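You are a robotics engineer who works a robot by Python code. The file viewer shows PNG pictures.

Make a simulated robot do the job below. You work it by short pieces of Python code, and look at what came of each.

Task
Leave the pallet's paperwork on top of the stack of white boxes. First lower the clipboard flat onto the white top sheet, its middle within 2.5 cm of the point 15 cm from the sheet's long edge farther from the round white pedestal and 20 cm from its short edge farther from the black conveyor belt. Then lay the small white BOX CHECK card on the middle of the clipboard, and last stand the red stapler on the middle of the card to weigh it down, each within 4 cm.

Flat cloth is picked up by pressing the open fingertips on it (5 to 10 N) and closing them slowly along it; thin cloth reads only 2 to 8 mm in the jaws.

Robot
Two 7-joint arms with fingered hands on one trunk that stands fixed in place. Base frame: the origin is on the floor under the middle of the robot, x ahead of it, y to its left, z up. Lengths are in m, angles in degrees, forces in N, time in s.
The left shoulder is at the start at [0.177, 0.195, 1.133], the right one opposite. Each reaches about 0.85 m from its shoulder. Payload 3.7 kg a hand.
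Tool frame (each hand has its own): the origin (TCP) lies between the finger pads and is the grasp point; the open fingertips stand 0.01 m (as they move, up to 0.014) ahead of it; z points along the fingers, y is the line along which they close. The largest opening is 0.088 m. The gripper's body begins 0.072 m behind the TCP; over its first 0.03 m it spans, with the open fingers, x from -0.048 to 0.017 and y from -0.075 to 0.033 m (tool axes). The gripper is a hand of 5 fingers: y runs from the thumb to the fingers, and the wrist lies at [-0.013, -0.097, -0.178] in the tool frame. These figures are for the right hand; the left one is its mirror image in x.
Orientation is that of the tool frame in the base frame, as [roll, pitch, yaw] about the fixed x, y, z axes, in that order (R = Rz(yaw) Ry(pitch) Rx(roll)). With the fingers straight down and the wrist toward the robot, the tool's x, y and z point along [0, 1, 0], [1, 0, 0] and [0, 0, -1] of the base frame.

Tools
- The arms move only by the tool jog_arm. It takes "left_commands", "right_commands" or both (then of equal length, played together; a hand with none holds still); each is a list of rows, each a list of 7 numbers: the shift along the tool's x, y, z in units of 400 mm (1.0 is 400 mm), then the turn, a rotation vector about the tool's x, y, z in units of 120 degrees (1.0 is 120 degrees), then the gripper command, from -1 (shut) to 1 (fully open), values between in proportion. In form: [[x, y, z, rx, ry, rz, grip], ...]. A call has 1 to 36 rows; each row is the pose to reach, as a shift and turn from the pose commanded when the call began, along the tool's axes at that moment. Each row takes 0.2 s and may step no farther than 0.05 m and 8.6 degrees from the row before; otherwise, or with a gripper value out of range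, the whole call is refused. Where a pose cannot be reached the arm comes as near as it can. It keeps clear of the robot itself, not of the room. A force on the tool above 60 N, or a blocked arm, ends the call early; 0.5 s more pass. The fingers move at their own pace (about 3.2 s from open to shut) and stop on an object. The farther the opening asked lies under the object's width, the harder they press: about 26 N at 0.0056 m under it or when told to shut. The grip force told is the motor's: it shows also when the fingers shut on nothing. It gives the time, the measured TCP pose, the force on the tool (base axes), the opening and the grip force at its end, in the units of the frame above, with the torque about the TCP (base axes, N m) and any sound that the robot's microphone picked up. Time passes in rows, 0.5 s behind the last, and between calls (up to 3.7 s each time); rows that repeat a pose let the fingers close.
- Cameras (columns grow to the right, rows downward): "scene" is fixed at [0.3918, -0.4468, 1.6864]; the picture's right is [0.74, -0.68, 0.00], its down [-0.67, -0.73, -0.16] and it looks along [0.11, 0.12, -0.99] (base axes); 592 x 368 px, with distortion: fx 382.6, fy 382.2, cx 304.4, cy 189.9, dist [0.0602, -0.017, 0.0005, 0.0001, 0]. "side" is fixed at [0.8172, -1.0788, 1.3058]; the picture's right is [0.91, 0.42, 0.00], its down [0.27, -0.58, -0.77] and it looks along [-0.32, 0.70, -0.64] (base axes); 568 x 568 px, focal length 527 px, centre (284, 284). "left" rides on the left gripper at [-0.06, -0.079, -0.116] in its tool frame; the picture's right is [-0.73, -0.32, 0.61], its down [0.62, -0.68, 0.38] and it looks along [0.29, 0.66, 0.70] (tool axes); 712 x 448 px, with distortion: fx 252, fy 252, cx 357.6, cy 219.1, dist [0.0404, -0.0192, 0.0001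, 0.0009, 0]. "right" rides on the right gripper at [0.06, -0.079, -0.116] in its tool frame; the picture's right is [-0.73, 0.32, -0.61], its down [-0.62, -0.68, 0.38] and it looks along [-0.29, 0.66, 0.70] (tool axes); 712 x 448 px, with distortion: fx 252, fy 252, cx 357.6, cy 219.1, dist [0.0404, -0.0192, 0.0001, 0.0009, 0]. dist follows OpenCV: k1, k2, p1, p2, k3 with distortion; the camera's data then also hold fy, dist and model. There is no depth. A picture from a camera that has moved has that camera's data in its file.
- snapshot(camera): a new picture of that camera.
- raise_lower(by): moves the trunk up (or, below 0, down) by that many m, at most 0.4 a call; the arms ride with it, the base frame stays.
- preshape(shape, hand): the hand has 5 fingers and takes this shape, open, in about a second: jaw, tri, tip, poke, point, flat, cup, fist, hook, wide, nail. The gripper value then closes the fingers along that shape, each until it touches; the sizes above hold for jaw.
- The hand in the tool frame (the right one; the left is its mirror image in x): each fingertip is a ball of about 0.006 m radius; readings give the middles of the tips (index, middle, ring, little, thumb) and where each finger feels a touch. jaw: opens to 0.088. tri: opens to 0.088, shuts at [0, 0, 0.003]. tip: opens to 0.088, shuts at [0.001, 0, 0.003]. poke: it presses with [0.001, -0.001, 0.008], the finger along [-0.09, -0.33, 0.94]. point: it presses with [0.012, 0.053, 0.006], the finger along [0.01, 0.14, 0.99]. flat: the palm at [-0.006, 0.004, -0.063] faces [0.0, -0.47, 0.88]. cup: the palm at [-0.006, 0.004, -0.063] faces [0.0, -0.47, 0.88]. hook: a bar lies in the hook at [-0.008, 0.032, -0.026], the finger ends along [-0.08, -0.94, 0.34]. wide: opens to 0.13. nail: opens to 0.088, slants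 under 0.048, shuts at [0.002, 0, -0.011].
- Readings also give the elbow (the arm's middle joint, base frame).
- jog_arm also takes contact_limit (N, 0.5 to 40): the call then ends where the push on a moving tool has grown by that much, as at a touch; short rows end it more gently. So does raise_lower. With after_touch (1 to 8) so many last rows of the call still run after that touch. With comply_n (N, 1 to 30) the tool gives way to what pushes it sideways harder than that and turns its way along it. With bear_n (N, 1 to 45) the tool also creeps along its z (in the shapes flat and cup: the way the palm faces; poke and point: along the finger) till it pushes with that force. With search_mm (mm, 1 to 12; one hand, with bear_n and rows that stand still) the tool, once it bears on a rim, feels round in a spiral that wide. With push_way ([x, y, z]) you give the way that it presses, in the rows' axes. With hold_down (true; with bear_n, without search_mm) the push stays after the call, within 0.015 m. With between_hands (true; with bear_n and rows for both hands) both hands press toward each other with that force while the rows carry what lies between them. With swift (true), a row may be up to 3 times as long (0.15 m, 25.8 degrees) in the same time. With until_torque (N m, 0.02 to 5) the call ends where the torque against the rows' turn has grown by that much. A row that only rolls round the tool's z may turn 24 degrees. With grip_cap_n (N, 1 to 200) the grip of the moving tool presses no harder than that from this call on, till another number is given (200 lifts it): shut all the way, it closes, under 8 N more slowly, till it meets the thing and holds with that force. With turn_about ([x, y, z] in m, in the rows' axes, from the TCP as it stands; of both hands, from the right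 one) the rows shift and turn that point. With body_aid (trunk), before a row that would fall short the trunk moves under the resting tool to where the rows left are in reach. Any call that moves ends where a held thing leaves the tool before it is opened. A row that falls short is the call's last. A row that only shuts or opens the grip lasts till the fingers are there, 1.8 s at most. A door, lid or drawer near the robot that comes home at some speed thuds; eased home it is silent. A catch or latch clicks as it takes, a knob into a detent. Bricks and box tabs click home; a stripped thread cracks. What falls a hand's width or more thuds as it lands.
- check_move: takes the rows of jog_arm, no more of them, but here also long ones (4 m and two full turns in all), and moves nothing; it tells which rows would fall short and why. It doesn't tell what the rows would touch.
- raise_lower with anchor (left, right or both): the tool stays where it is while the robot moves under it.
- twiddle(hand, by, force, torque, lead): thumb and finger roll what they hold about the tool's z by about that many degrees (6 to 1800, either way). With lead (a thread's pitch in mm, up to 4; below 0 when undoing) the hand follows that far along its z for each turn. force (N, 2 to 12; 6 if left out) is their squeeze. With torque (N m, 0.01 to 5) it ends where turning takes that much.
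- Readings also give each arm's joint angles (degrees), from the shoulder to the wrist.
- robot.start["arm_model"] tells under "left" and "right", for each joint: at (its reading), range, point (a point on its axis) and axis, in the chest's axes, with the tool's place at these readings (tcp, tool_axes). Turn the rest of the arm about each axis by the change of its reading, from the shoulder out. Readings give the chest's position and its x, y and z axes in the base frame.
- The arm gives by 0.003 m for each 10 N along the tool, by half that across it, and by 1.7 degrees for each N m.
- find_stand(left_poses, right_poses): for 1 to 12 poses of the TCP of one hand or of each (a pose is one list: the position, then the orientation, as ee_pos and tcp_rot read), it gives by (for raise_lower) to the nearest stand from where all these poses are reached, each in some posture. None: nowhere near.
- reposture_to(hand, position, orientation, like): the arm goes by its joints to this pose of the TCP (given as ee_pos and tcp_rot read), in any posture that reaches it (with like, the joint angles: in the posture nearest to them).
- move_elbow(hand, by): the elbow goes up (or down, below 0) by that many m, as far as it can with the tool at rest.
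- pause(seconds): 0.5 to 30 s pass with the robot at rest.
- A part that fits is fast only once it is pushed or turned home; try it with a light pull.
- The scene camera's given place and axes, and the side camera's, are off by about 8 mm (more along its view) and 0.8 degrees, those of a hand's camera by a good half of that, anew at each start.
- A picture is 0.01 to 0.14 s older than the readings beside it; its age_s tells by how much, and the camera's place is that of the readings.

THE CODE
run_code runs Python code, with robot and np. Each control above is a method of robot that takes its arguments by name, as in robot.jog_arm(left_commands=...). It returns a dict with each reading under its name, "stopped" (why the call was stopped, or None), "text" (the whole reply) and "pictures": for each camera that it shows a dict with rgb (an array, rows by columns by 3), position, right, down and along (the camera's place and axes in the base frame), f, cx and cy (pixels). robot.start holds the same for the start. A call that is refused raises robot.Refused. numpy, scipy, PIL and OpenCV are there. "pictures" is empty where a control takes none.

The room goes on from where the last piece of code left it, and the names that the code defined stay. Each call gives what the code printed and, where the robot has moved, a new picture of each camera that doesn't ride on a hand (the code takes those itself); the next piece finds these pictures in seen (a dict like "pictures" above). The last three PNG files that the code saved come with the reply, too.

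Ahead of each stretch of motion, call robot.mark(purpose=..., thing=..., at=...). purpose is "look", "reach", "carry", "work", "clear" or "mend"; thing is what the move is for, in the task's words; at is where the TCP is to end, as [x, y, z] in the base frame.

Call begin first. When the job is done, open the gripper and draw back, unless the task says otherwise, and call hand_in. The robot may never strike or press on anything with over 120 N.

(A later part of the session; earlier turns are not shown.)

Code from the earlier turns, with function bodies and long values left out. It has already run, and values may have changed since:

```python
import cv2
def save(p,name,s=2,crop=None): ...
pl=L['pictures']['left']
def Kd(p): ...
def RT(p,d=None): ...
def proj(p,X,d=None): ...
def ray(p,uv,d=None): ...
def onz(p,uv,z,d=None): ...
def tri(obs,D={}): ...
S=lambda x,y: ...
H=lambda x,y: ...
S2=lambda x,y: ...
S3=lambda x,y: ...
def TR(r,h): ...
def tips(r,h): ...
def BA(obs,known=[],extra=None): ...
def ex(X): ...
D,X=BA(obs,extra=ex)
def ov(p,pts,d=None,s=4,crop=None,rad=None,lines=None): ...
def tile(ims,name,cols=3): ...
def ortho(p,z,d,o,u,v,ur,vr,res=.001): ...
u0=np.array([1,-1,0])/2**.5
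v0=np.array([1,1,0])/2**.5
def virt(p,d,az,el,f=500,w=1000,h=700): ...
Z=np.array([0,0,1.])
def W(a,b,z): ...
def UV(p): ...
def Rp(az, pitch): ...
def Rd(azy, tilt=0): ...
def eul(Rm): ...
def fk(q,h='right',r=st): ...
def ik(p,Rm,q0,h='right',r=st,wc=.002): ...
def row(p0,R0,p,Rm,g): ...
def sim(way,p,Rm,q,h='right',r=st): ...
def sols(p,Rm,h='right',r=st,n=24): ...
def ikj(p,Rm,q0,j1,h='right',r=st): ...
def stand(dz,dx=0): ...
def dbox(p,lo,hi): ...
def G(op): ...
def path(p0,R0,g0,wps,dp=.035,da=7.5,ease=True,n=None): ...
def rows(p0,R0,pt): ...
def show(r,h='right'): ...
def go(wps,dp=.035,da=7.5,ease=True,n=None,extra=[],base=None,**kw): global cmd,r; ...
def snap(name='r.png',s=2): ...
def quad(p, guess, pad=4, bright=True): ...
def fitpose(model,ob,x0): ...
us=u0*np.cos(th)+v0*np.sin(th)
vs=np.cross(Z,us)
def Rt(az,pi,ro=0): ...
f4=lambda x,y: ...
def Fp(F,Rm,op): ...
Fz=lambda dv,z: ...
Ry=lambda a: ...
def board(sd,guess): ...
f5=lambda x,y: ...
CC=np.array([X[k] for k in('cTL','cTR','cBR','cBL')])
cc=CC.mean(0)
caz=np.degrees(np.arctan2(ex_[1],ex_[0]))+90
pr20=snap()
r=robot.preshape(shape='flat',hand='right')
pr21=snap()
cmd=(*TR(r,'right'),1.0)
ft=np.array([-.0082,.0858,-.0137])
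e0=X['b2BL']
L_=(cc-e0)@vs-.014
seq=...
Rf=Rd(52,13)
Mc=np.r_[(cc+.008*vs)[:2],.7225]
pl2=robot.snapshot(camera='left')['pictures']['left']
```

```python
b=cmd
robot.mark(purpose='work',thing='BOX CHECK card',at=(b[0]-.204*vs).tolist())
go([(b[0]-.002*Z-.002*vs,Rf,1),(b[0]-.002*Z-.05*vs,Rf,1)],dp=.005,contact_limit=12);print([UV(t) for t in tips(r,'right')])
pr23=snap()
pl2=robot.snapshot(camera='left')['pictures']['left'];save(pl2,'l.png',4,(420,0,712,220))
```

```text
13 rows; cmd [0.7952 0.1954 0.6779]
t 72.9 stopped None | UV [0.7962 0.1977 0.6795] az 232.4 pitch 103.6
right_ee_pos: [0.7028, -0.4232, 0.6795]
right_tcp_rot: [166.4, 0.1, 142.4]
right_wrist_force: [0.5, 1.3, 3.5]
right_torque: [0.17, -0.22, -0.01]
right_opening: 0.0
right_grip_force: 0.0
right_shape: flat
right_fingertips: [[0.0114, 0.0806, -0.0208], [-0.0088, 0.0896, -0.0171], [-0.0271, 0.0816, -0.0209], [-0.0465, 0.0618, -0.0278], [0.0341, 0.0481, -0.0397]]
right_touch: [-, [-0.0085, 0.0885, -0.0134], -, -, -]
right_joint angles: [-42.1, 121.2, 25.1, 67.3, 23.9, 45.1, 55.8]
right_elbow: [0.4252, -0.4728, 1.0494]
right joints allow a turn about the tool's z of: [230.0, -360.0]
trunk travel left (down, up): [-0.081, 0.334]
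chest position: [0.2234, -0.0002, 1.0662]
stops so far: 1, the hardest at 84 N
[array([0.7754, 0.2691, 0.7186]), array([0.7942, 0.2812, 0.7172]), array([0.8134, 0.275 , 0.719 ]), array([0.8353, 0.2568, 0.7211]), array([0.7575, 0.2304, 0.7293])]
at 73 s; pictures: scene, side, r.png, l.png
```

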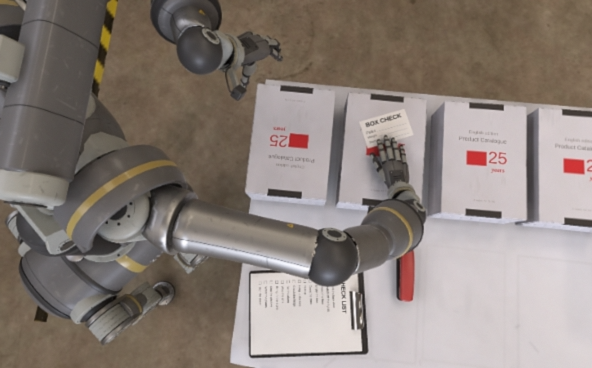

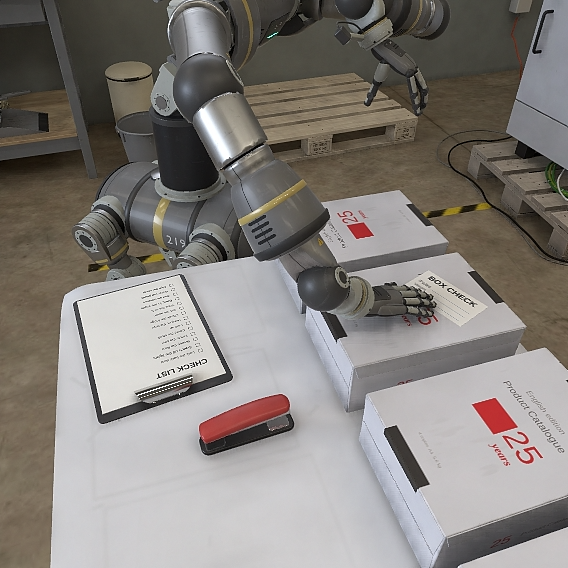

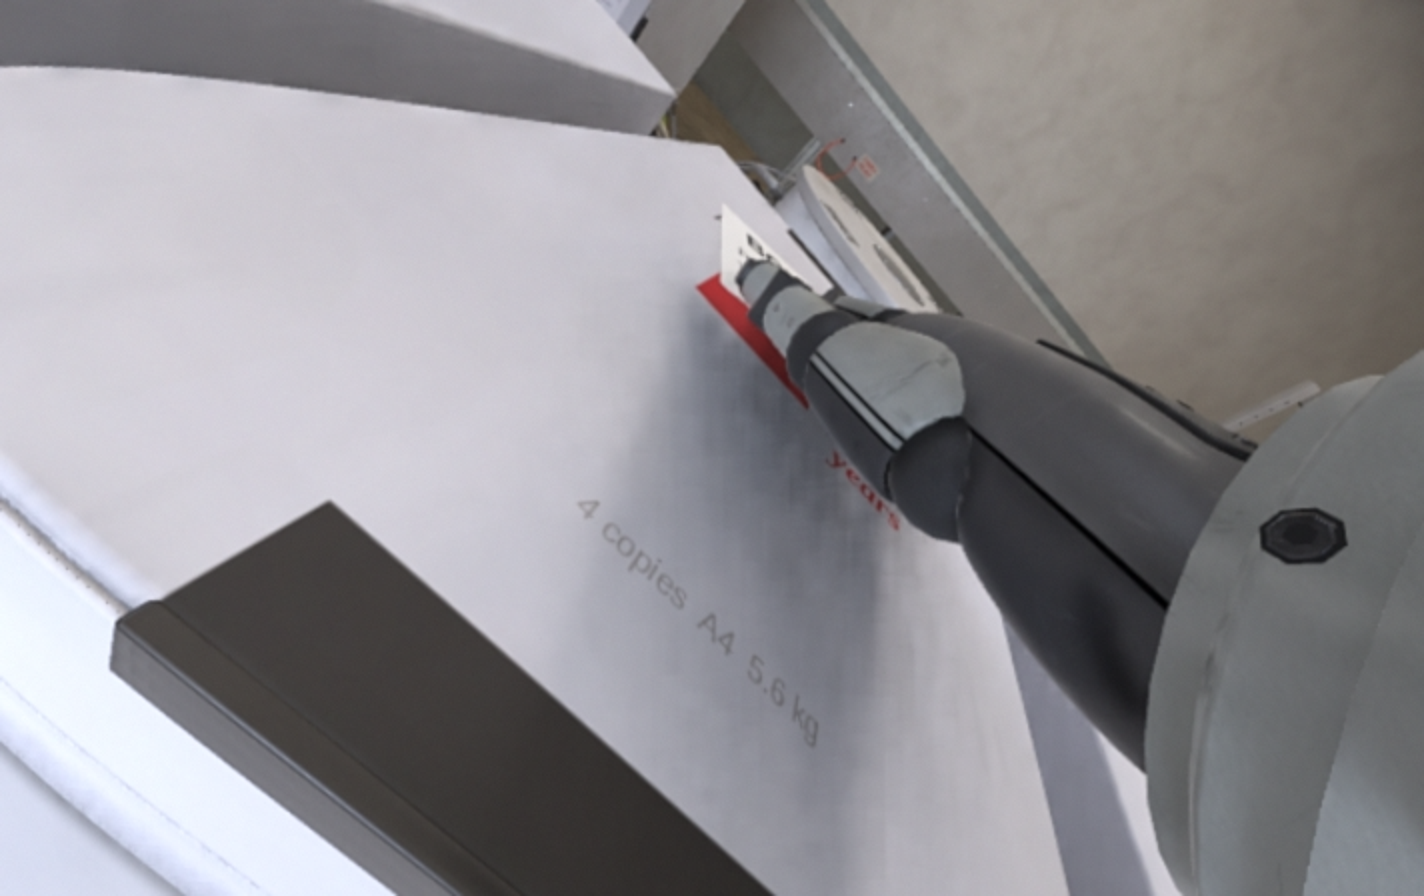

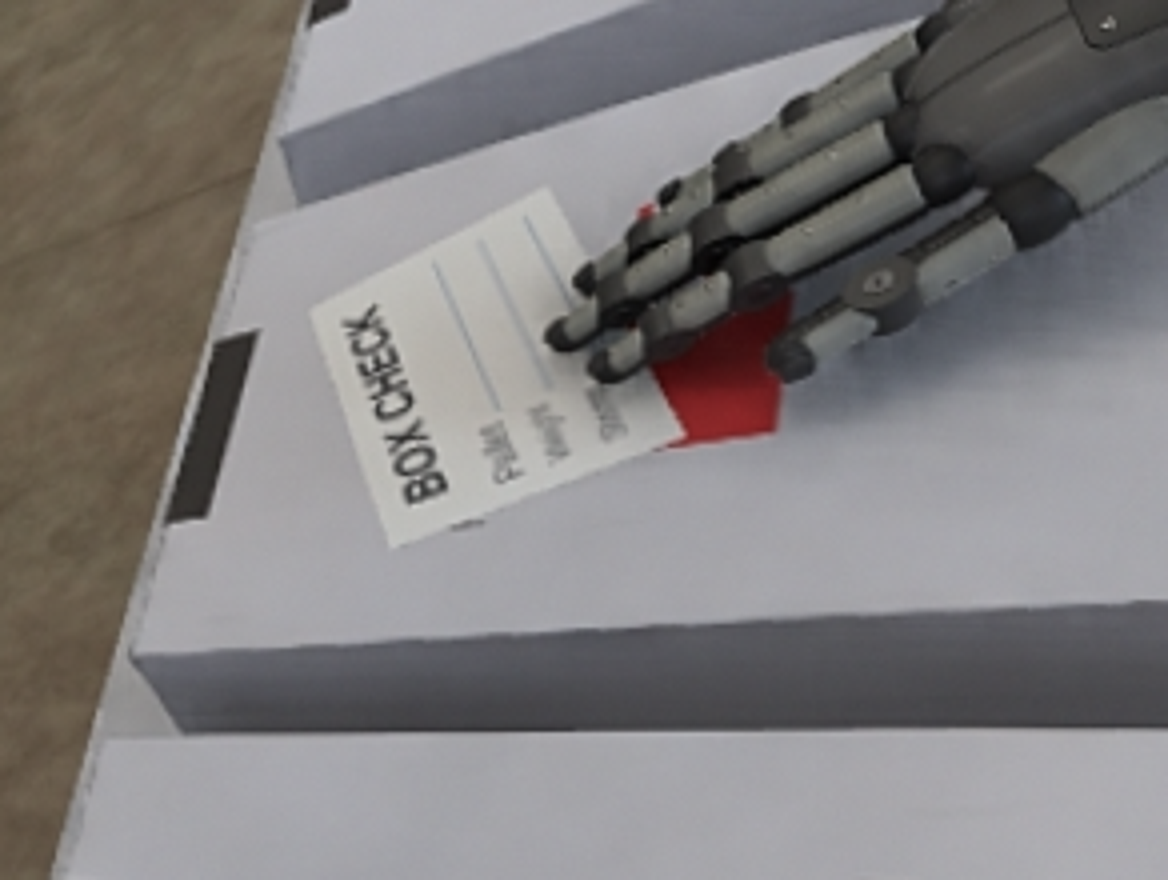

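```python
def card(guess=None,z=.7108,sv=True):
    global CQ,pl2
    pl2=robot.snapshot(camera='left')['pictures']['left']
    if sv: save(pl2,'l.png',4,(420,0,712,220))
    im=np.array(ortho(pl2,z,D['left'],[0,0],u0,v0,(.66,.92),(.02,.41),.0005).convert('L')).astype(np.float32)
    im=im-cv2.GaussianBlur(im,(0,0),8)
    best=(-1,)
    for a in np.arange(-30,30.1,1):
        M=cv2.getRotationMatrix2D((TC[0],TC[1]),a,1);t=cv2.warpAffine(REF,M,REF.shape[::-1]);m=cv2.warpAffine(MSK,M,REF.shape[::-1])
        ys,xs=np.nonzero(m>.5);t=(t*m)[ys.min():ys.max(),xs.min():xs.max()]
        s=cv2.matchTemplate(im,t,cv2.TM_CCORR);_,mx,_,lc=cv2.minMaxLoc(s);mx/=(t**2).sum()
        if mx>best[0]: best=(mx,a,lc[0]-xs.min(),lc[1]-ys.min())
    ce=cc+best[2]*.0005*u0-best[3]*.0005*v0
    print('card',UV(ce),'turn',best[1],'score',round(best[0],2));return ce,best[1]
REF=np.array(ortho(pl,.7108,D['left'],[0,0],u0,v0,(.66,.92),(.02,.41),.0005).convert('L')).astype(np.float32);REF-=cv2.GaussianBlur(REF,(0,0),8)
px=lambda p:np.array([(p@u0-.66)/.0005,(.41-p@v0)/.0005]);TC=px(cc)
MSK=np.zeros_like(REF);cv2.fillPoly(MSK,[np.int32([px(CC[0]),px(CC[1]),px(CC[1]*.6+CC[2]*.4),px(CC[0]*.6+CC[3]*.4)])],1)
card()
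go([(cmd[0]-.007*vs,Rf,1)],n=5,ease=False,contact_limit=12);print([UV(t) for t in tips(r,'right')])
card()
```

```text
card [0.7945 0.3092 0.7109] turn 0.0 score 0.97
5 rows; cmd [0.7948 0.1884 0.6779]
t 74.2 stopped None | UV [0.7961 0.1896 0.679 ] az 232.4 pitch 103.6
right_ee_pos: [0.697, -0.4289, 0.679]
right_tcp_rot: [166.4, 0.1, 142.4]
right_wrist_force: [1.5, -0.1, 3.1]
right_torque: [0.15, -0.16, -0.01]
right_opening: 0.0
right_grip_force: 0.2
right_shape: flat
right_fingertips: [[0.0114, 0.0806, -0.0208], [-0.0102, 0.0899, -0.0169], [-0.0271, 0.0816, -0.0209], [-0.0465, 0.0618, -0.0278], [0.0341, 0.0481, -0.0397]]
right_touch: [-, [-0.0096, 0.0889, -0.0141], -, -, -]
right_joint angles: [-41.6, 120.2, 24.6, 67.8, 23.4, 45.5, 55.5]
right_elbow: [0.4204, -0.476, 1.0492]
right joints allow a turn about the tool's z of: [230.0, -360.0]
trunk travel left (down, up): [-0.081, 0.334]
chest position: [0.2234, -0.0002, 1.0662]
stops so far: 1, the hardest at 84 N
[array([0.7753, 0.2609, 0.7181]), array([0.7954, 0.2736, 0.7166]), array([0.8134, 0.2668, 0.7185]), array([0.8353, 0.2486, 0.7206]), array([0.7574, 0.2223, 0.7288])]
card [0.7945 0.3027 0.7109] turn 1.0 score 1.0
at 74 s; pictures: scene, side, l.png
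```

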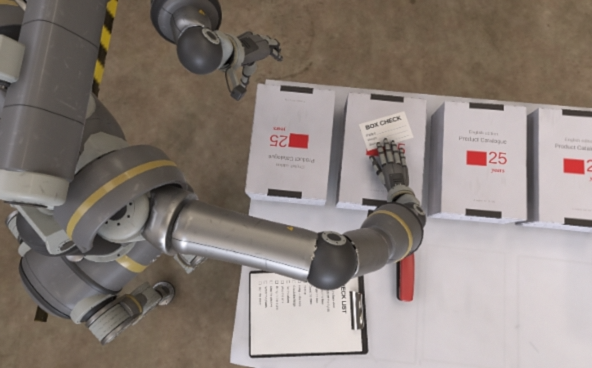

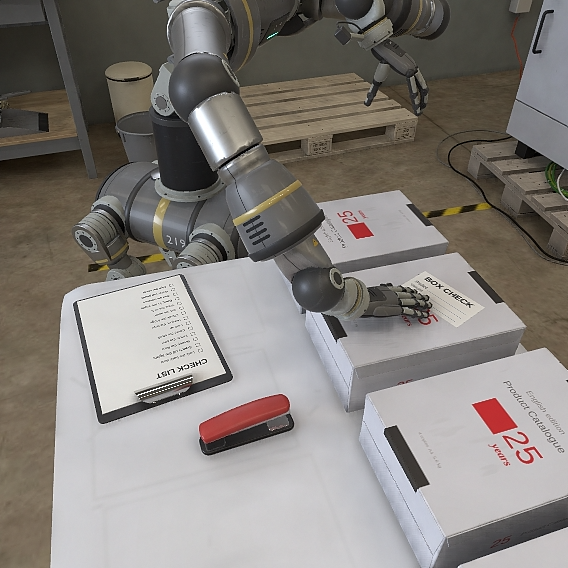

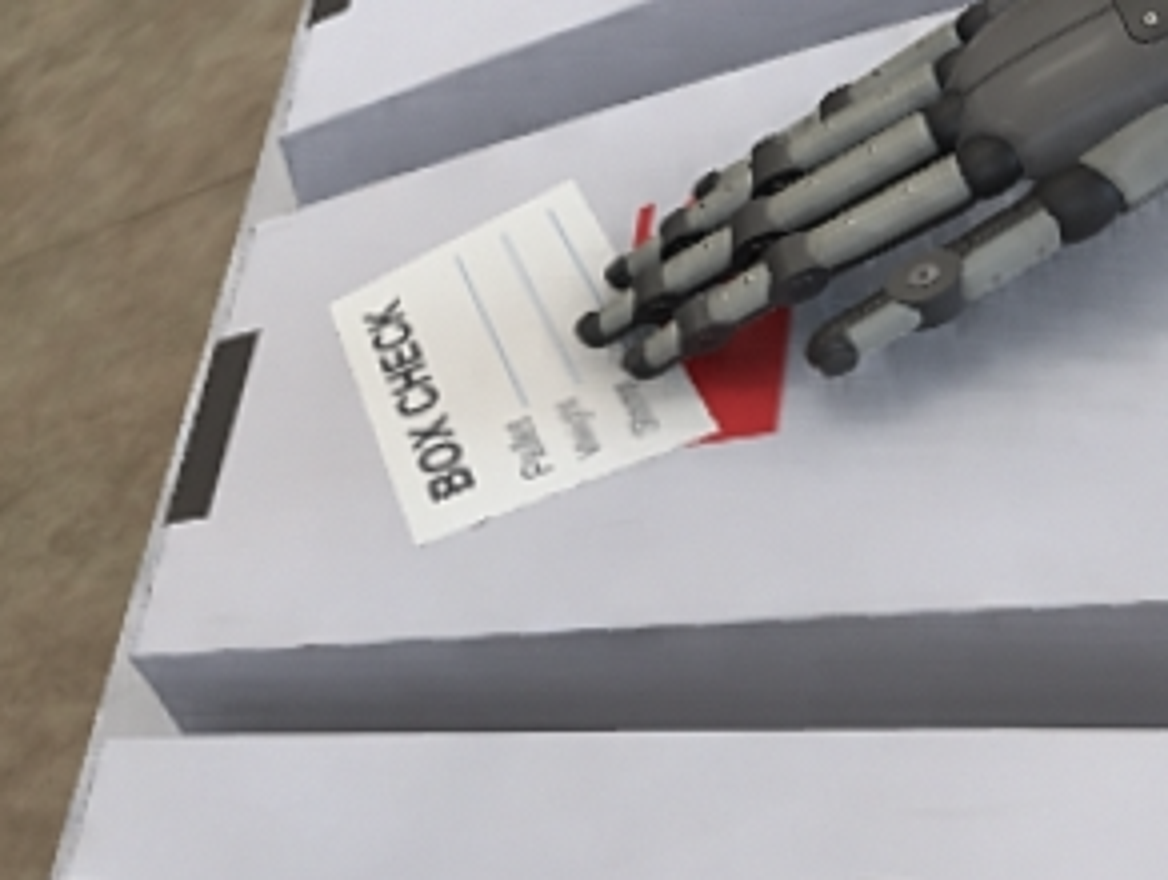

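```python
def lag():
    ce,a=card();m=tips(r,'right')[1];az=np.radians(caz+a);n=np.array([np.cos(az),np.sin(az),0]);d=(m-ce)@n;print('finger along short axis',round(d,4),'centre to box edge',round((ce-e0)@vs,4));return d
for L1,n in((.016,8),(.05,22)):
    go([(cmd[0]-L1*vs,Rf,1)],n=n,ease=False,contact_limit=12)
    if lag()<-.0315:break
```

```text
8 rows; cmd [0.7939 0.1724 0.6779]
t 76.3 stopped None | UV [0.7948 0.1734 0.6796] az 232.4 pitch 103.6
right_ee_pos: [0.6846, -0.4394, 0.6796]
right_tcp_rot: [166.4, 0.1, 142.4]
right_wrist_force: [0.6, -0.3, 3.6]
right_torque: [0.22, -0.18, 0.0]
right_opening: 0.0
right_grip_force: 0.2
right_shape: flat
right_fingertips: [[0.0105, 0.0807, -0.0203], [-0.0083, 0.0903, -0.0162], [-0.0271, 0.0816, -0.0209], [-0.0459, 0.0622, -0.0291], [0.0341, 0.0481, -0.0397]]
right_touch: [-, [-0.0084, 0.0894, -0.0126], -, -, -]
right_joint angles: [-40.7, 118.5, 23.7, 68.2, 22.6, 46.4, 54.9]
right_elbow: [0.409, -0.483, 1.053]
right joints allow a turn about the tool's z of: [230.0, -360.0]
trunk travel left (down, up): [-0.081, 0.334]
chest position: [0.2234, -0.0002, 1.0661]
stops so far: 1, the hardest at 84 N
card [0.792  0.2897 0.7109] turn 1.0 score 0.97
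finger along short axis -0.0303 centre to box edge 0.1897
22 rows; cmd [0.791  0.1225 0.6779]
t 81.2 stopped None | UV [0.7916 0.1251 0.6794] az 232.4 pitch 103.7
right_ee_pos: [0.6482, -0.4713, 0.6794]
right_tcp_rot: [166.3, 0.1, 142.4]
right_wrist_force: [1.2, 1.8, 3.5]
right_torque: [0.2, -0.19, -0.02]
right_opening: 0.0
right_grip_force: 0.0
right_shape: flat
right_fingertips: [[0.0105, 0.0807, -0.0203], [-0.0088, 0.0891, -0.017], [-0.0271, 0.0816, -0.0209], [-0.0446, 0.0617, -0.0285], [0.0341, 0.0481, -0.0397]]
right_touch: [-, [-0.0093, 0.0887, -0.0123], -, -, -]
right_joint angles: [-38.3, 113.0, 20.8, 68.7, 19.8, 49.6, 53.1]
right_elbow: [0.3796, -0.4934, 1.0519]
right joints allow a turn about the tool's z of: [250.0, -260.0]
trunk travel left (down, up): [-0.081, 0.334]
chest position: [0.2234, -0.0001, 1.0661]
stops so far: 1, the hardest at 84 N
card [0.79   0.2417 0.7109] turn 1.0 score 1.06
finger along short axis -0.0316 centre to box edge 0.1416
at 81 s; pictures: scene, side, l.png
```

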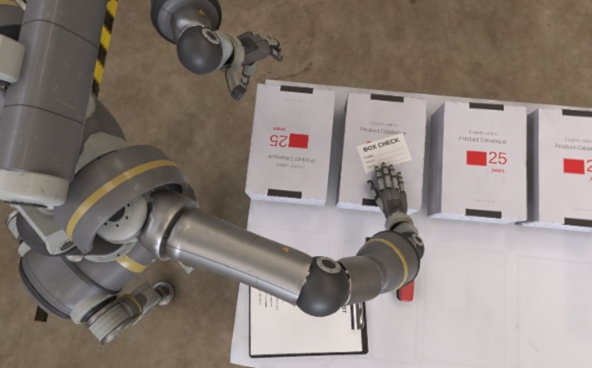

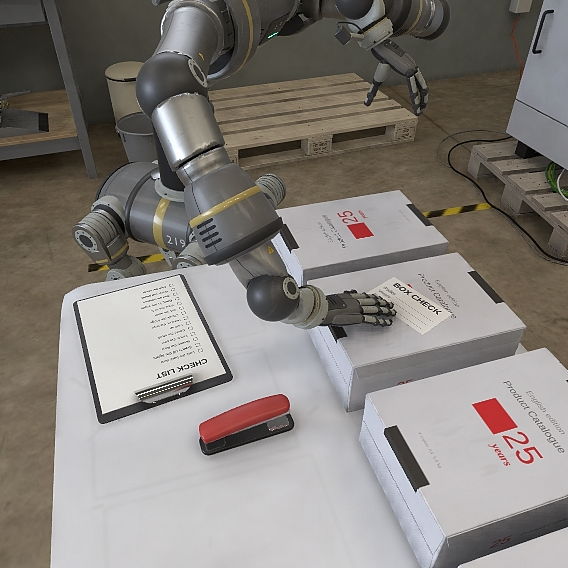

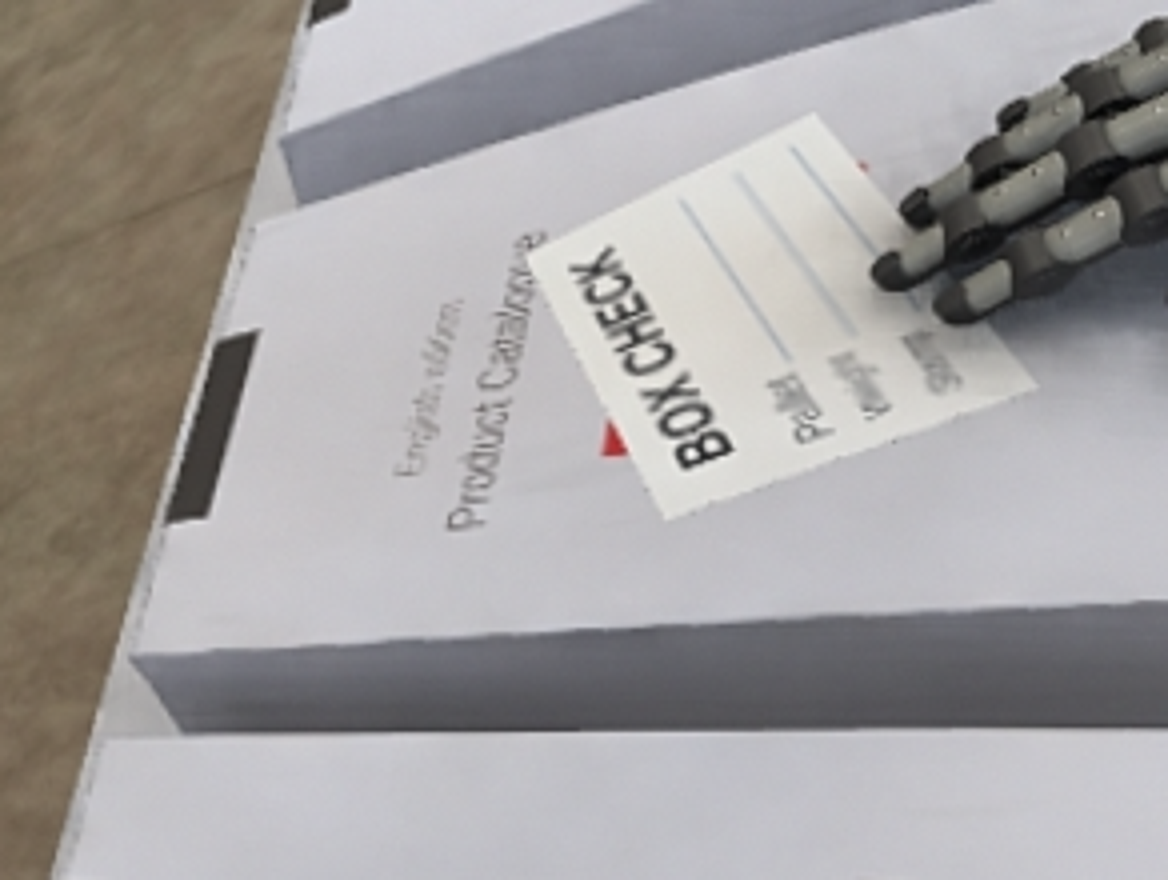

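```python
for L1,n in((.055,23),(.046,20)):
    go([(cmd[0]-L1*vs,Rf,1)],n=n,ease=False,contact_limit=12)
    if lag()<-.035:break
print((tips(r,'right')[1]-e0)@vs)
sd=robot.snapshot(camera='side')['pictures']['side'];save(sd,'sd2.png',6,(240,250,440,420))
```

```text
23 rows; cmd [0.7879 0.0676 0.6779]
t 86.1 stopped None | UV [0.7874 0.0697 0.6792] az 232.4 pitch 103.8
right_ee_pos: [0.6061, -0.5075, 0.6792]
right_tcp_rot: [166.2, 0.2, 142.4]
right_wrist_force: [1.0, 0.5, 3.6]
right_torque: [0.19, -0.17, -0.02]
right_opening: 0.0
right_grip_force: 0.1
right_shape: flat
right_fingertips: [[0.0105, 0.0807, -0.0203], [-0.0092, 0.0893, -0.0152], [-0.0271, 0.0816, -0.0209], [-0.0446, 0.0617, -0.0285], [0.0341, 0.0481, -0.0397]]
right_touch: [-, [-0.0089, 0.0884, -0.0127], -, -, -]
right_joint angles: [-35.8, 107.6, 17.7, 67.3, 16.5, 54.3, 51.5]
right_elbow: [0.3526, -0.5094, 1.0491]
right joints allow a turn about the tool's z of: [230.0, -250.0]
trunk travel left (down, up): [-0.081, 0.334]
chest position: [0.2234, -0.0002, 1.0662]
stops so far: 1, the hardest at 84 N
card [0.787  0.1877 0.7109] turn 0.0 score 0.93
finger along short axis -0.0323 centre to box edge 0.0876
20 rows; cmd [0.7852 0.0216 0.6779]
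t 90.7 stopped None | UV [0.7863 0.0233 0.6799] az 232.5 pitch 103.4
right_ee_pos: [0.5725, -0.5395, 0.6799]
right_tcp_rot: [166.6, 0.1, 142.5]
right_wrist_force: [1.5, 0.3, 3.1]
right_torque: [0.17, -0.15, -0.04]
right_opening: 0.0
right_grip_force: 0.0
right_shape: flat
right_fingertips: [[0.0105, 0.0807, -0.0203], [-0.0092, 0.0893, -0.0152], [-0.0271, 0.0816, -0.0209], [-0.046, 0.0606, -0.0282], [0.0341, 0.0481, -0.0397]]
right_touch: [-, [-0.009, 0.0882, -0.0123], -, -, -]
right_joint angles: [-34.1, 103.6, 15.3, 64.6, 13.9, 58.8, 50.5]
right_elbow: [0.3279, -0.5199, 1.0443]
right joints allow a turn about the tool's z of: [20.0, -260.0]
trunk travel left (down, up): [-0.081, 0.334]
chest position: [0.2234, -0.0001, 1.0662]
stops so far: 1, the hardest at 84 N
card [0.7845 0.1437 0.7109] turn -1.0 score 0.57
finger along short axis -0.0349 centre to box edge 0.0435
0.007009742931477153
at 91 s; pictures: scene, side, l.png, sd2.png
```

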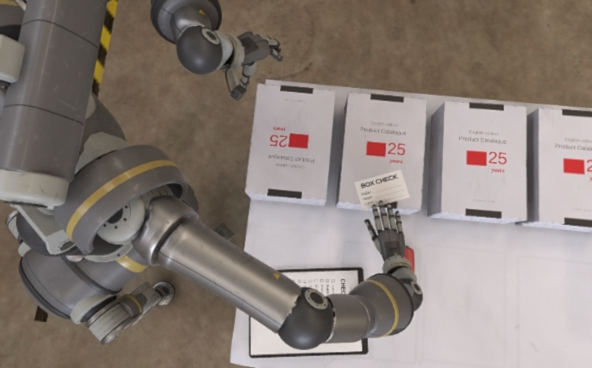

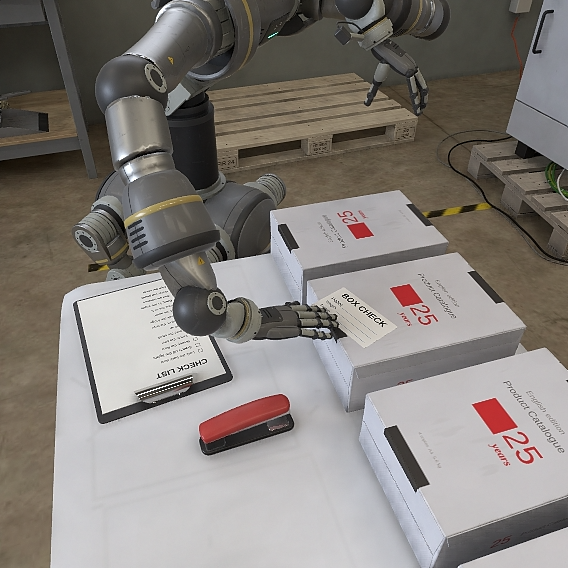

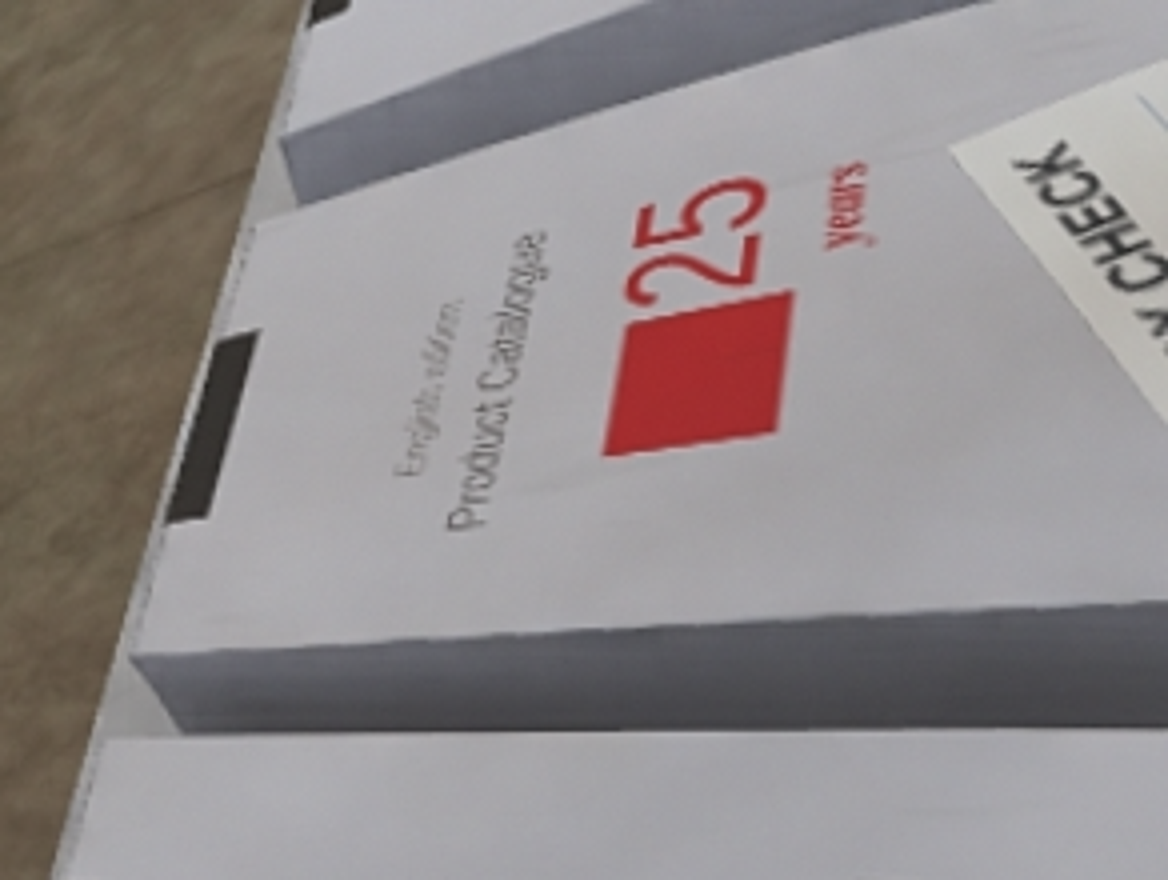

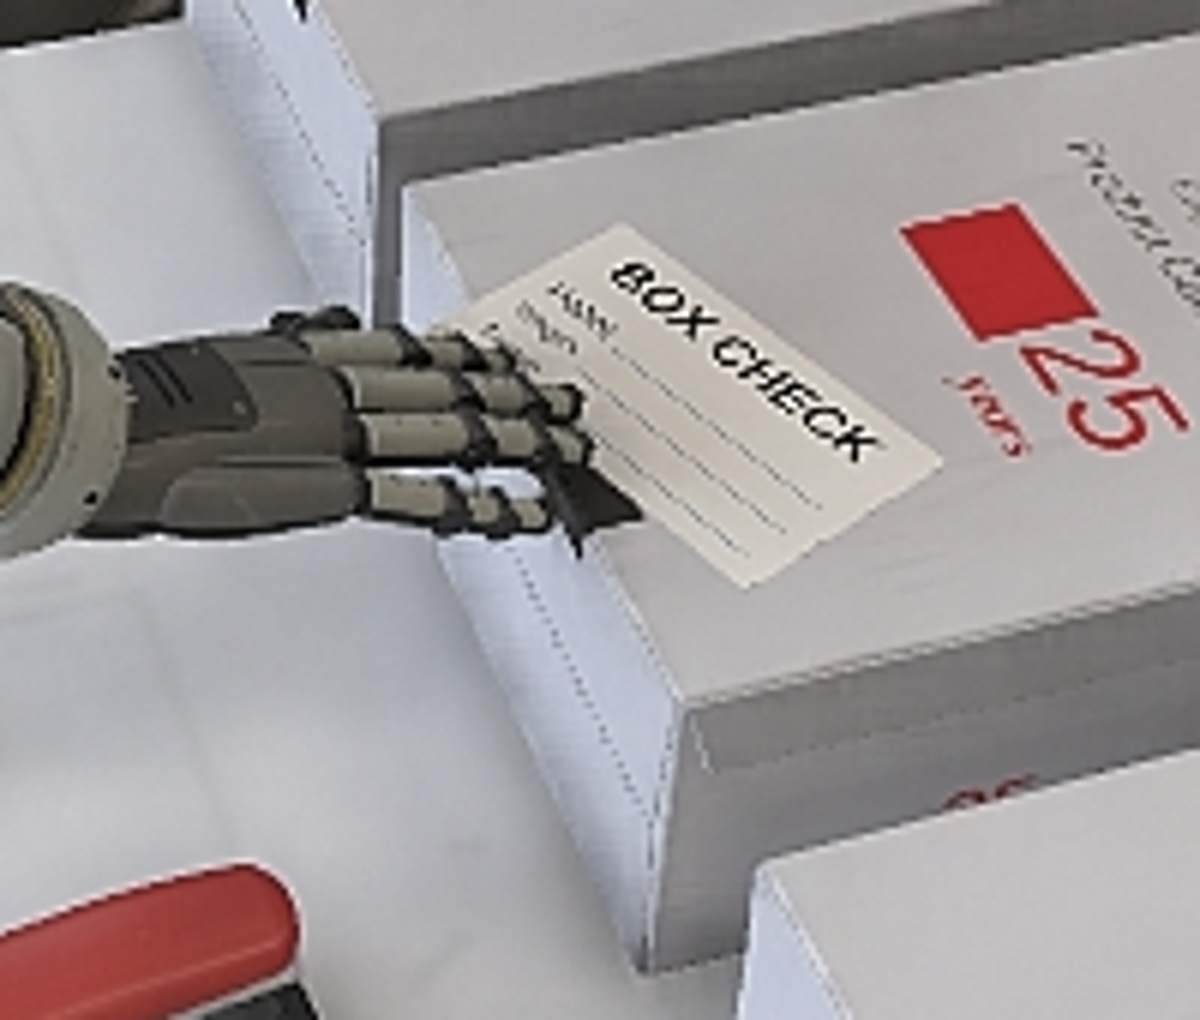

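```python
b=cmd
robot.mark(purpose='work',thing='BOX CHECK card',at=(b[0]+.014*vs).tolist())
go([(b[0]+.009*Z+.001*vs,Rf,1),(b[0]+.013*Z+.021*vs,Rf,1),(b[0]+.007*Z+.041*vs,Rf,1)],dp=.012,ease=False,
   extra=[(b[0]+.003*Z+.042*vs,Rf,1),(b[0]+.042*vs,Rf,1)]+[(b[0]+(.042-.002*i)*vs,Rf,1) for i in range(1,15)])
print((tips(r,'right')[1]-e0)@vs)
sd=robot.snapshot(camera='side')['pictures']['side'];save(sd,'sd2.png',6,(240,250,440,420))
pr24=snap()
```

```text
21 rows; cmd [0.786  0.0356 0.6779]
t 95.4 stopped None | UV [0.7873 0.0371 0.6783] az 232.5 pitch 103.4
right_ee_pos: [0.5829, -0.5305, 0.6783]
right_tcp_rot: [166.6, 0.2, 142.5]
right_wrist_force: [0.4, 0.6, 2.9]
right_torque: [0.16, -0.18, 0.02]
right_opening: 0.0
right_grip_force: 0.0
right_shape: flat
right_fingertips: [[0.0098, 0.081, -0.0212], [-0.0077, 0.0891, -0.0169], [-0.0271, 0.0816, -0.0209], [-0.0449, 0.0602, -0.0273], [0.0341, 0.0481, -0.0397]]
right_touch: [-, [-0.0088, 0.088, -0.0128], -, -, -]
right_joint angles: [-35.1, 104.9, 16.3, 65.1, 14.9, 57.6, 50.7]
right_elbow: [0.3381, -0.5146, 1.048]
right joints allow a turn about the tool's z of: [20.0, -310.0]
trunk travel left (down, up): [-0.081, 0.334]
chest position: [0.2234, -0.0001, 1.0661]
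stops so far: 1, the hardest at 84 N
0.019890017711541853
at 95 s; pictures: scene, side, sd2.png, r.png
```

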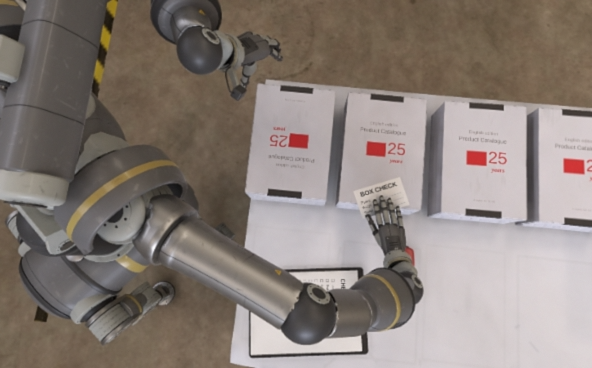

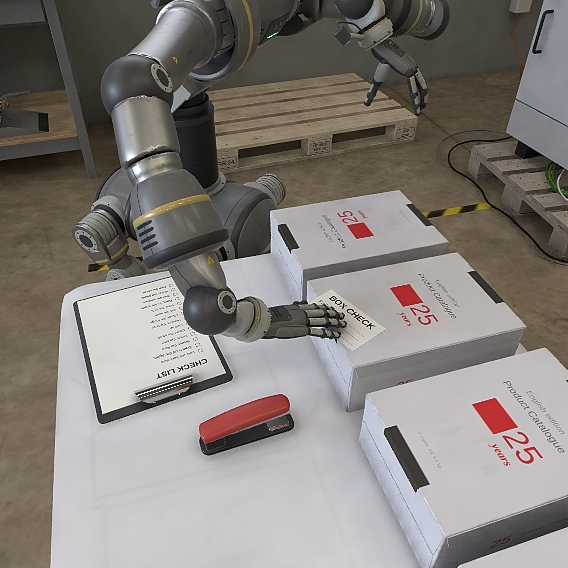

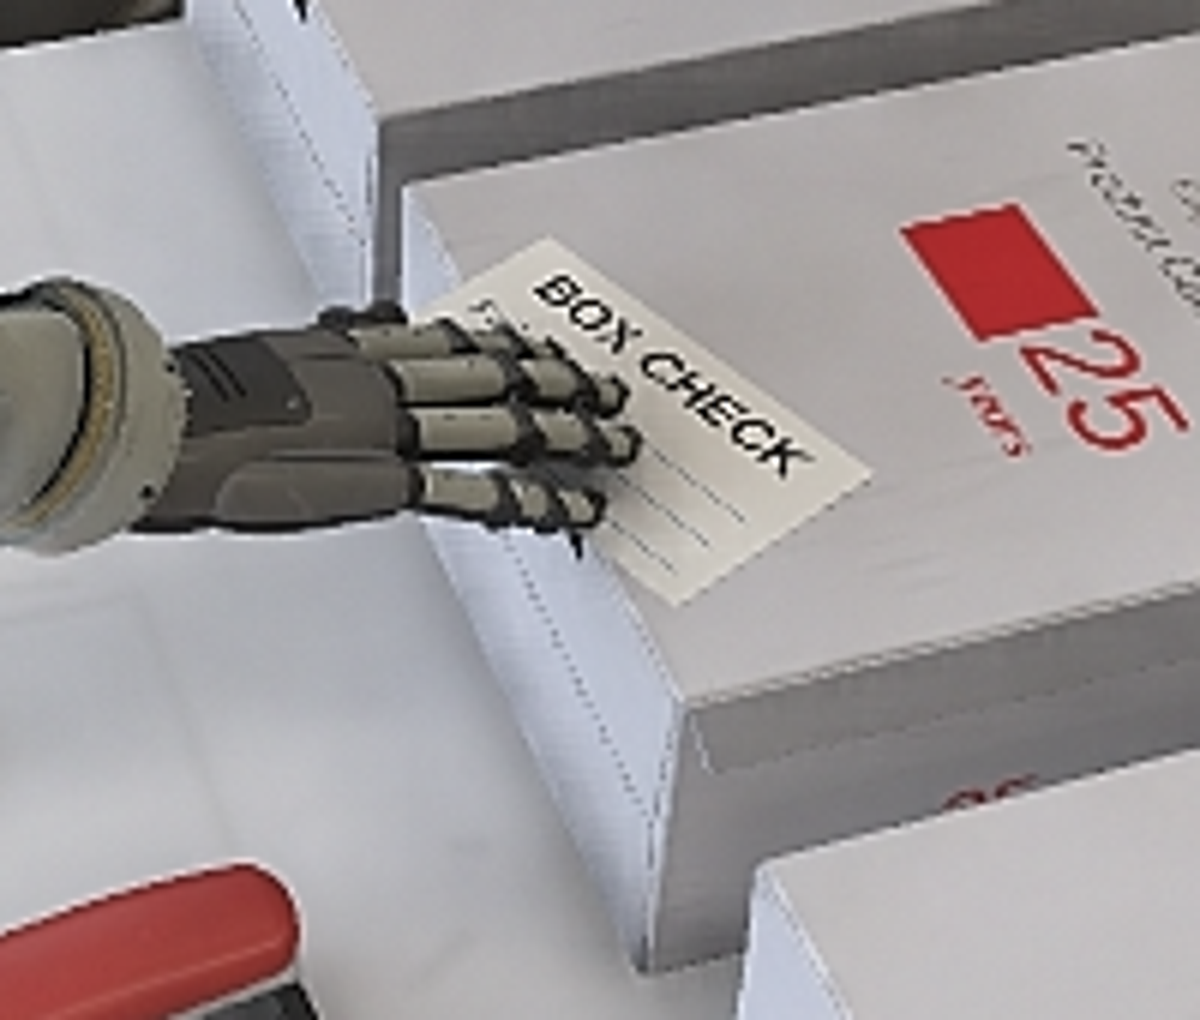

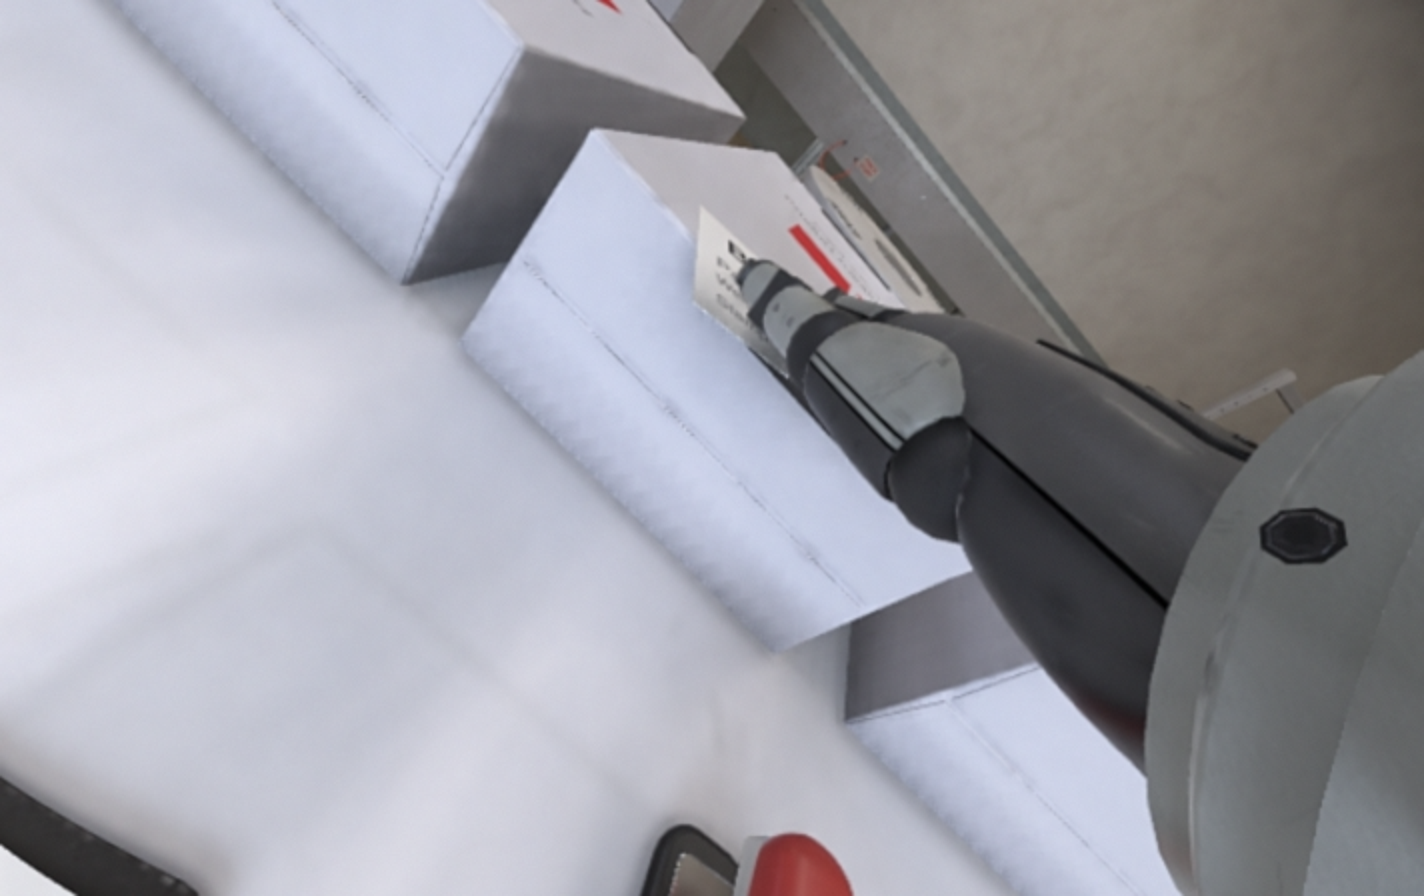

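```python
f6=lambda x,y:(240+x/6,250+y/6)
eL=onz(sd,f6(404,188),.7105,D['side']);eR=onz(sd,f6(681,706),.7105,D['side']);eu=(eR-eL)/np.linalg.norm(eR-eL);ev=np.cross(Z,eu)
print(UV(eL),UV(eR),np.degrees(np.arctan2(eu[1],eu[0])))
TLc,TRc,BRc=[onz(sd,f6(*q),.7108,D['side']) for q in[(549,235),(876,473),(677,606)]];BLc=TLc+BRc-TRc;ce=(TLc+BRc)/2
for n_,q in zip('TL TR BR BL ce'.split(),(TLc,TRc,BRc,BLc,ce)): print(n_,round((q-eL)@eu,4),round((q-eL)@ev,4))
print('finger',(tips(r,'right')[1]-eL)@ev)
print([UV(onz(pr24,H(*q),.7108,D['right'])) for q in[(699,204),(694,301),(594,129)]],UV(TLc),UV(BLc))
```

```text
[0.6762 0.1051 0.7105] [0.8869 0.0939 0.7105] -48.03042481331874
TL 0.0331 0.0333
TR 0.1507 0.0816
BR 0.1798 0.012
BL 0.0622 -0.0364
ce 0.1065 0.0226
finger 0.02067201398657993
[array([0.7101, 0.1465, 0.7108]), array([0.7378, 0.0737, 0.7108]), array([0.6733, 0.1127, 0.7108])] [0.711  0.1366 0.7108] [0.7364 0.0655 0.7108]
at 95 s; pictures: none, as the robot has not moved
```

```python
E_=lambda a,b,z:np.r_[(eL+a*eu+b*ev)[:2],z]
b=cmd
sl=[(b[0]-.0018*i*ev,Rf,1) for i in range(1,6)]
Rg=Rd(40,66);ppre=E_(.078,-.074,.718);pg=E_(.078,-.019,.7145)
pt=sl+path(*sl[-1],[(sl[-1][0]+.010*Z,Rd(52,15),1),(ppre,Rg,1)])
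fut=[(pg,Rg,1),(pg+.07*Z-.03*ev,Rd(38,62),1),(W(.62,-.15,.75),Rd(15,50),1),(W(.575,-.22,.675),Rd(15,42),1),(W(.575,-.22,.625),Rd(15,40),1)]
ck=robot.check_move(right_commands=rows(b[0],b[1],pt+fut))['text'];print(len(pt),ck)
q=np.array(r['right_joint angles'])
for p_,R_,_ in [pt[-1]]+fut:
    q,e,ea=ik(p_,R_,q,r=r);k=fk(q,r=r)[2];print(q.round(0),round(e,3),'wr',UV(k[5]),'elb',UV(k[3]))
```

```text
15 right hand would fall short: row 14, 15, 16 (row 14: joint 1, 6 at its end (1 is at the shoulder); short by 0.005 m and 5.0 degrees; another posture of the arm reaches the last pose; with body_aid the robot looks for a place from which the rows are in reach)
right fingertips at the last pose, as now bent (base frame): [[0.297, -0.542, 0.692], [0.31, -0.557, 0.695], [0.308, -0.577, 0.692], [0.293, -0.6, 0.684], [0.255, -0.529, 0.686]]
[23. 59. -3. 54.  5. 86. 54.] 0.0 wr [ 0.7451 -0.1751  0.7018] elb [ 0.4931 -0.1855  0.8798]
[28. 57. -5. 59.  2. 78. 54.] 0.0 wr [ 0.7481 -0.1202  0.6983] elb [ 0.4951 -0.1729  0.8672]
[ 4. 61. 19. 76.  2. 68. 60.] 0.0 wr [ 0.7394 -0.1505  0.7824] elb [ 0.4707 -0.2252  0.9148]
[-24.  27.  55.  89. -19.  67.  68.] 0.0 wr [ 0.5317 -0.3282  0.7901] elb [ 0.2548 -0.2676  0.9123]
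[-22.  28.  51.  71. -24.  78.  61.] 0.0 wr [ 0.4905 -0.3917  0.7423] elb [ 0.2605 -0.2646  0.9043]
[-18.  31.  43.  62. -22.  79.  55.] 0.0 wr [ 0.4917 -0.3896  0.6989] elb [ 0.2857 -0.2588  0.8879]
at 95 s; pictures: scene, side
```

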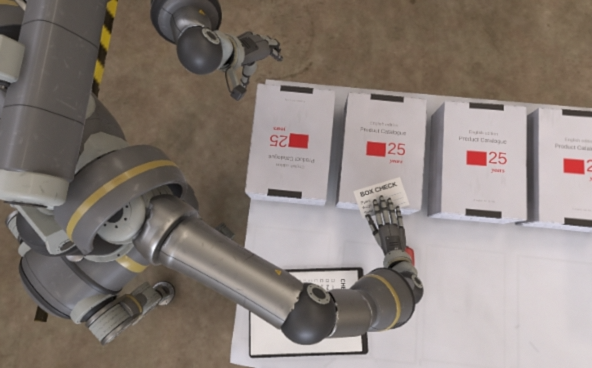

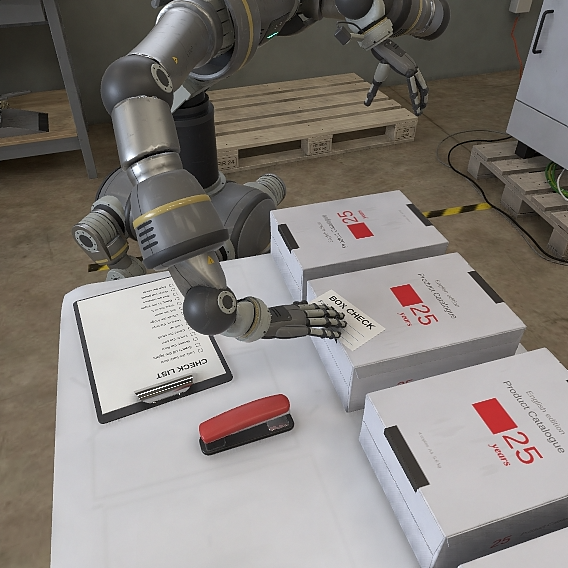

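```python
for az,ti in((22,66),(22,60),(10,66)):
    Rg=Rd(az,ti);pg=E_(.072,-.017,.7145);h_=np.array([np.cos(np.radians(az)),np.sin(np.radians(az)),0]);ppre=pg-.058*h_+.003*Z
    pt=sl+path(*sl[-1],[(sl[-1][0]+.010*Z,Rd(52,15),1),(ppre,Rg,1)])
    fut=[(pg,Rg,1),(pg+.07*Z-.03*ev,Rd(az,ti-3),1),(W(.62,-.15,.75),Rd(0,50),1),(W(.575,-.22,.675),Rd(0,42),1),(W(.575,-.22,.625),Rd(0,40),1)]
    print(az,ti,len(pt),robot.check_move(right_commands=rows(b[0],b[1],pt+fut))['text'].split('\n')[0])
```

```text
22 66 16 every row is in reach
22 60 15 every row is in reach
10 66 18 every row is in reach
at 95 s; pictures: scene, side
```

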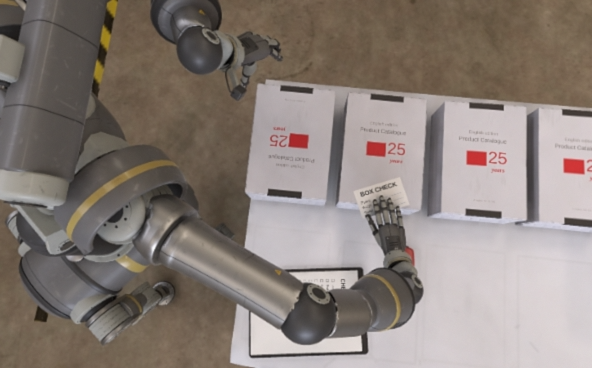

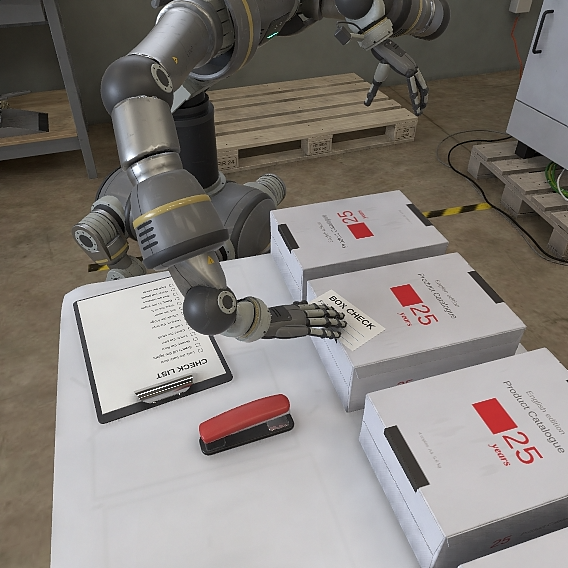

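```python
az,ti=22,66
Rg=Rd(az,ti);pg=E_(.072,-.017,.7145);h_=np.array([np.cos(np.radians(az)),np.sin(np.radians(az)),0]);ppre=pg-.058*h_+.003*Z
robot.mark(purpose='work',thing='BOX CHECK card',at=sl[-1][0].tolist())
r=robot.jog_arm(right_commands=rows(b[0],b[1],sl));cmd=sl[-1];print(r['stopped'])
robot.mark(purpose='reach',thing='BOX CHECK card',at=pg.tolist())
go([(sl[-1][0]+.010*Z,Rd(52,15),1),(ppre,Rg,1)])
r=robot.preshape(shape='jaw',hand='right');show(r)
sd=robot.snapshot(camera='side')['pictures']['side'];save(sd,'sd2.png',6,(240,250,440,420))
pr25=snap()
```

```text
None
11 rows; cmd [0.7245 0.0309 0.7175]
t 99.5 stopped None | UV [0.7273 0.032  0.7171] az 202.4 pitch 156.2
right_ee_pos: [0.5369, -0.4916, 0.7171]
right_tcp_rot: [113.8, 0.1, 112.4]
right_wrist_force: [0.4, 0.8, -0.3]
right_torque: [-0.04, 0.01, -0.04]
right_opening: 0.0
right_grip_force: 0.1
right_shape: flat
right_fingertips: [[0.0098, 0.081, -0.0212], [-0.0089, 0.0872, -0.0131], [-0.0271, 0.0816, -0.0209], [-0.0445, 0.0625, -0.027], [0.0341, 0.0481, -0.0397]]
right_joint angles: [-64.7, 104.8, 17.2, 78.3, 83.4, 101.3, 8.3]
right_elbow: [0.3213, -0.5145, 0.9987]
right joints allow a turn about the tool's z of: [120.0, -360.0]
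trunk travel left (down, up): [-0.081, 0.334]
chest position: [0.2237, -0.0004, 1.0663]
stops so far: 1, the hardest at 84 N
t 100.4 stopped None | UV [0.7272 0.0321 0.7172] az 202.5 pitch 156.2
right_ee_pos: [0.5369, -0.4915, 0.7172]
right_tcp_rot: [113.8, 0.1, 112.5]
right_wrist_force: [0.1, 1.4, 0.2]
right_torque: [-0.02, 0.02, 0.03]
right_opening: 0.0812
right_grip_force: 0.0
right_shape: jaw
right_fingertips: [[0.0046, 0.0497, 0.0015], [-0.0093, 0.0508, 0.0032], [-0.0225, 0.0556, -0.002], [-0.0381, 0.0513, -0.0189], [0.0074, -0.0436, 0.0027]]
right_joint angles: [-64.7, 104.8, 17.2, 78.2, 83.3, 101.2, 8.4]
right_elbow: [0.3213, -0.5145, 0.9987]
trunk travel left (down, up): [-0.081, 0.334]
chest position: [0.2234, -0.0004, 1.0665]
stops so far: 1, the hardest at 84 N
at 101 s; pictures: scene, side, sd2.png, r.png
```

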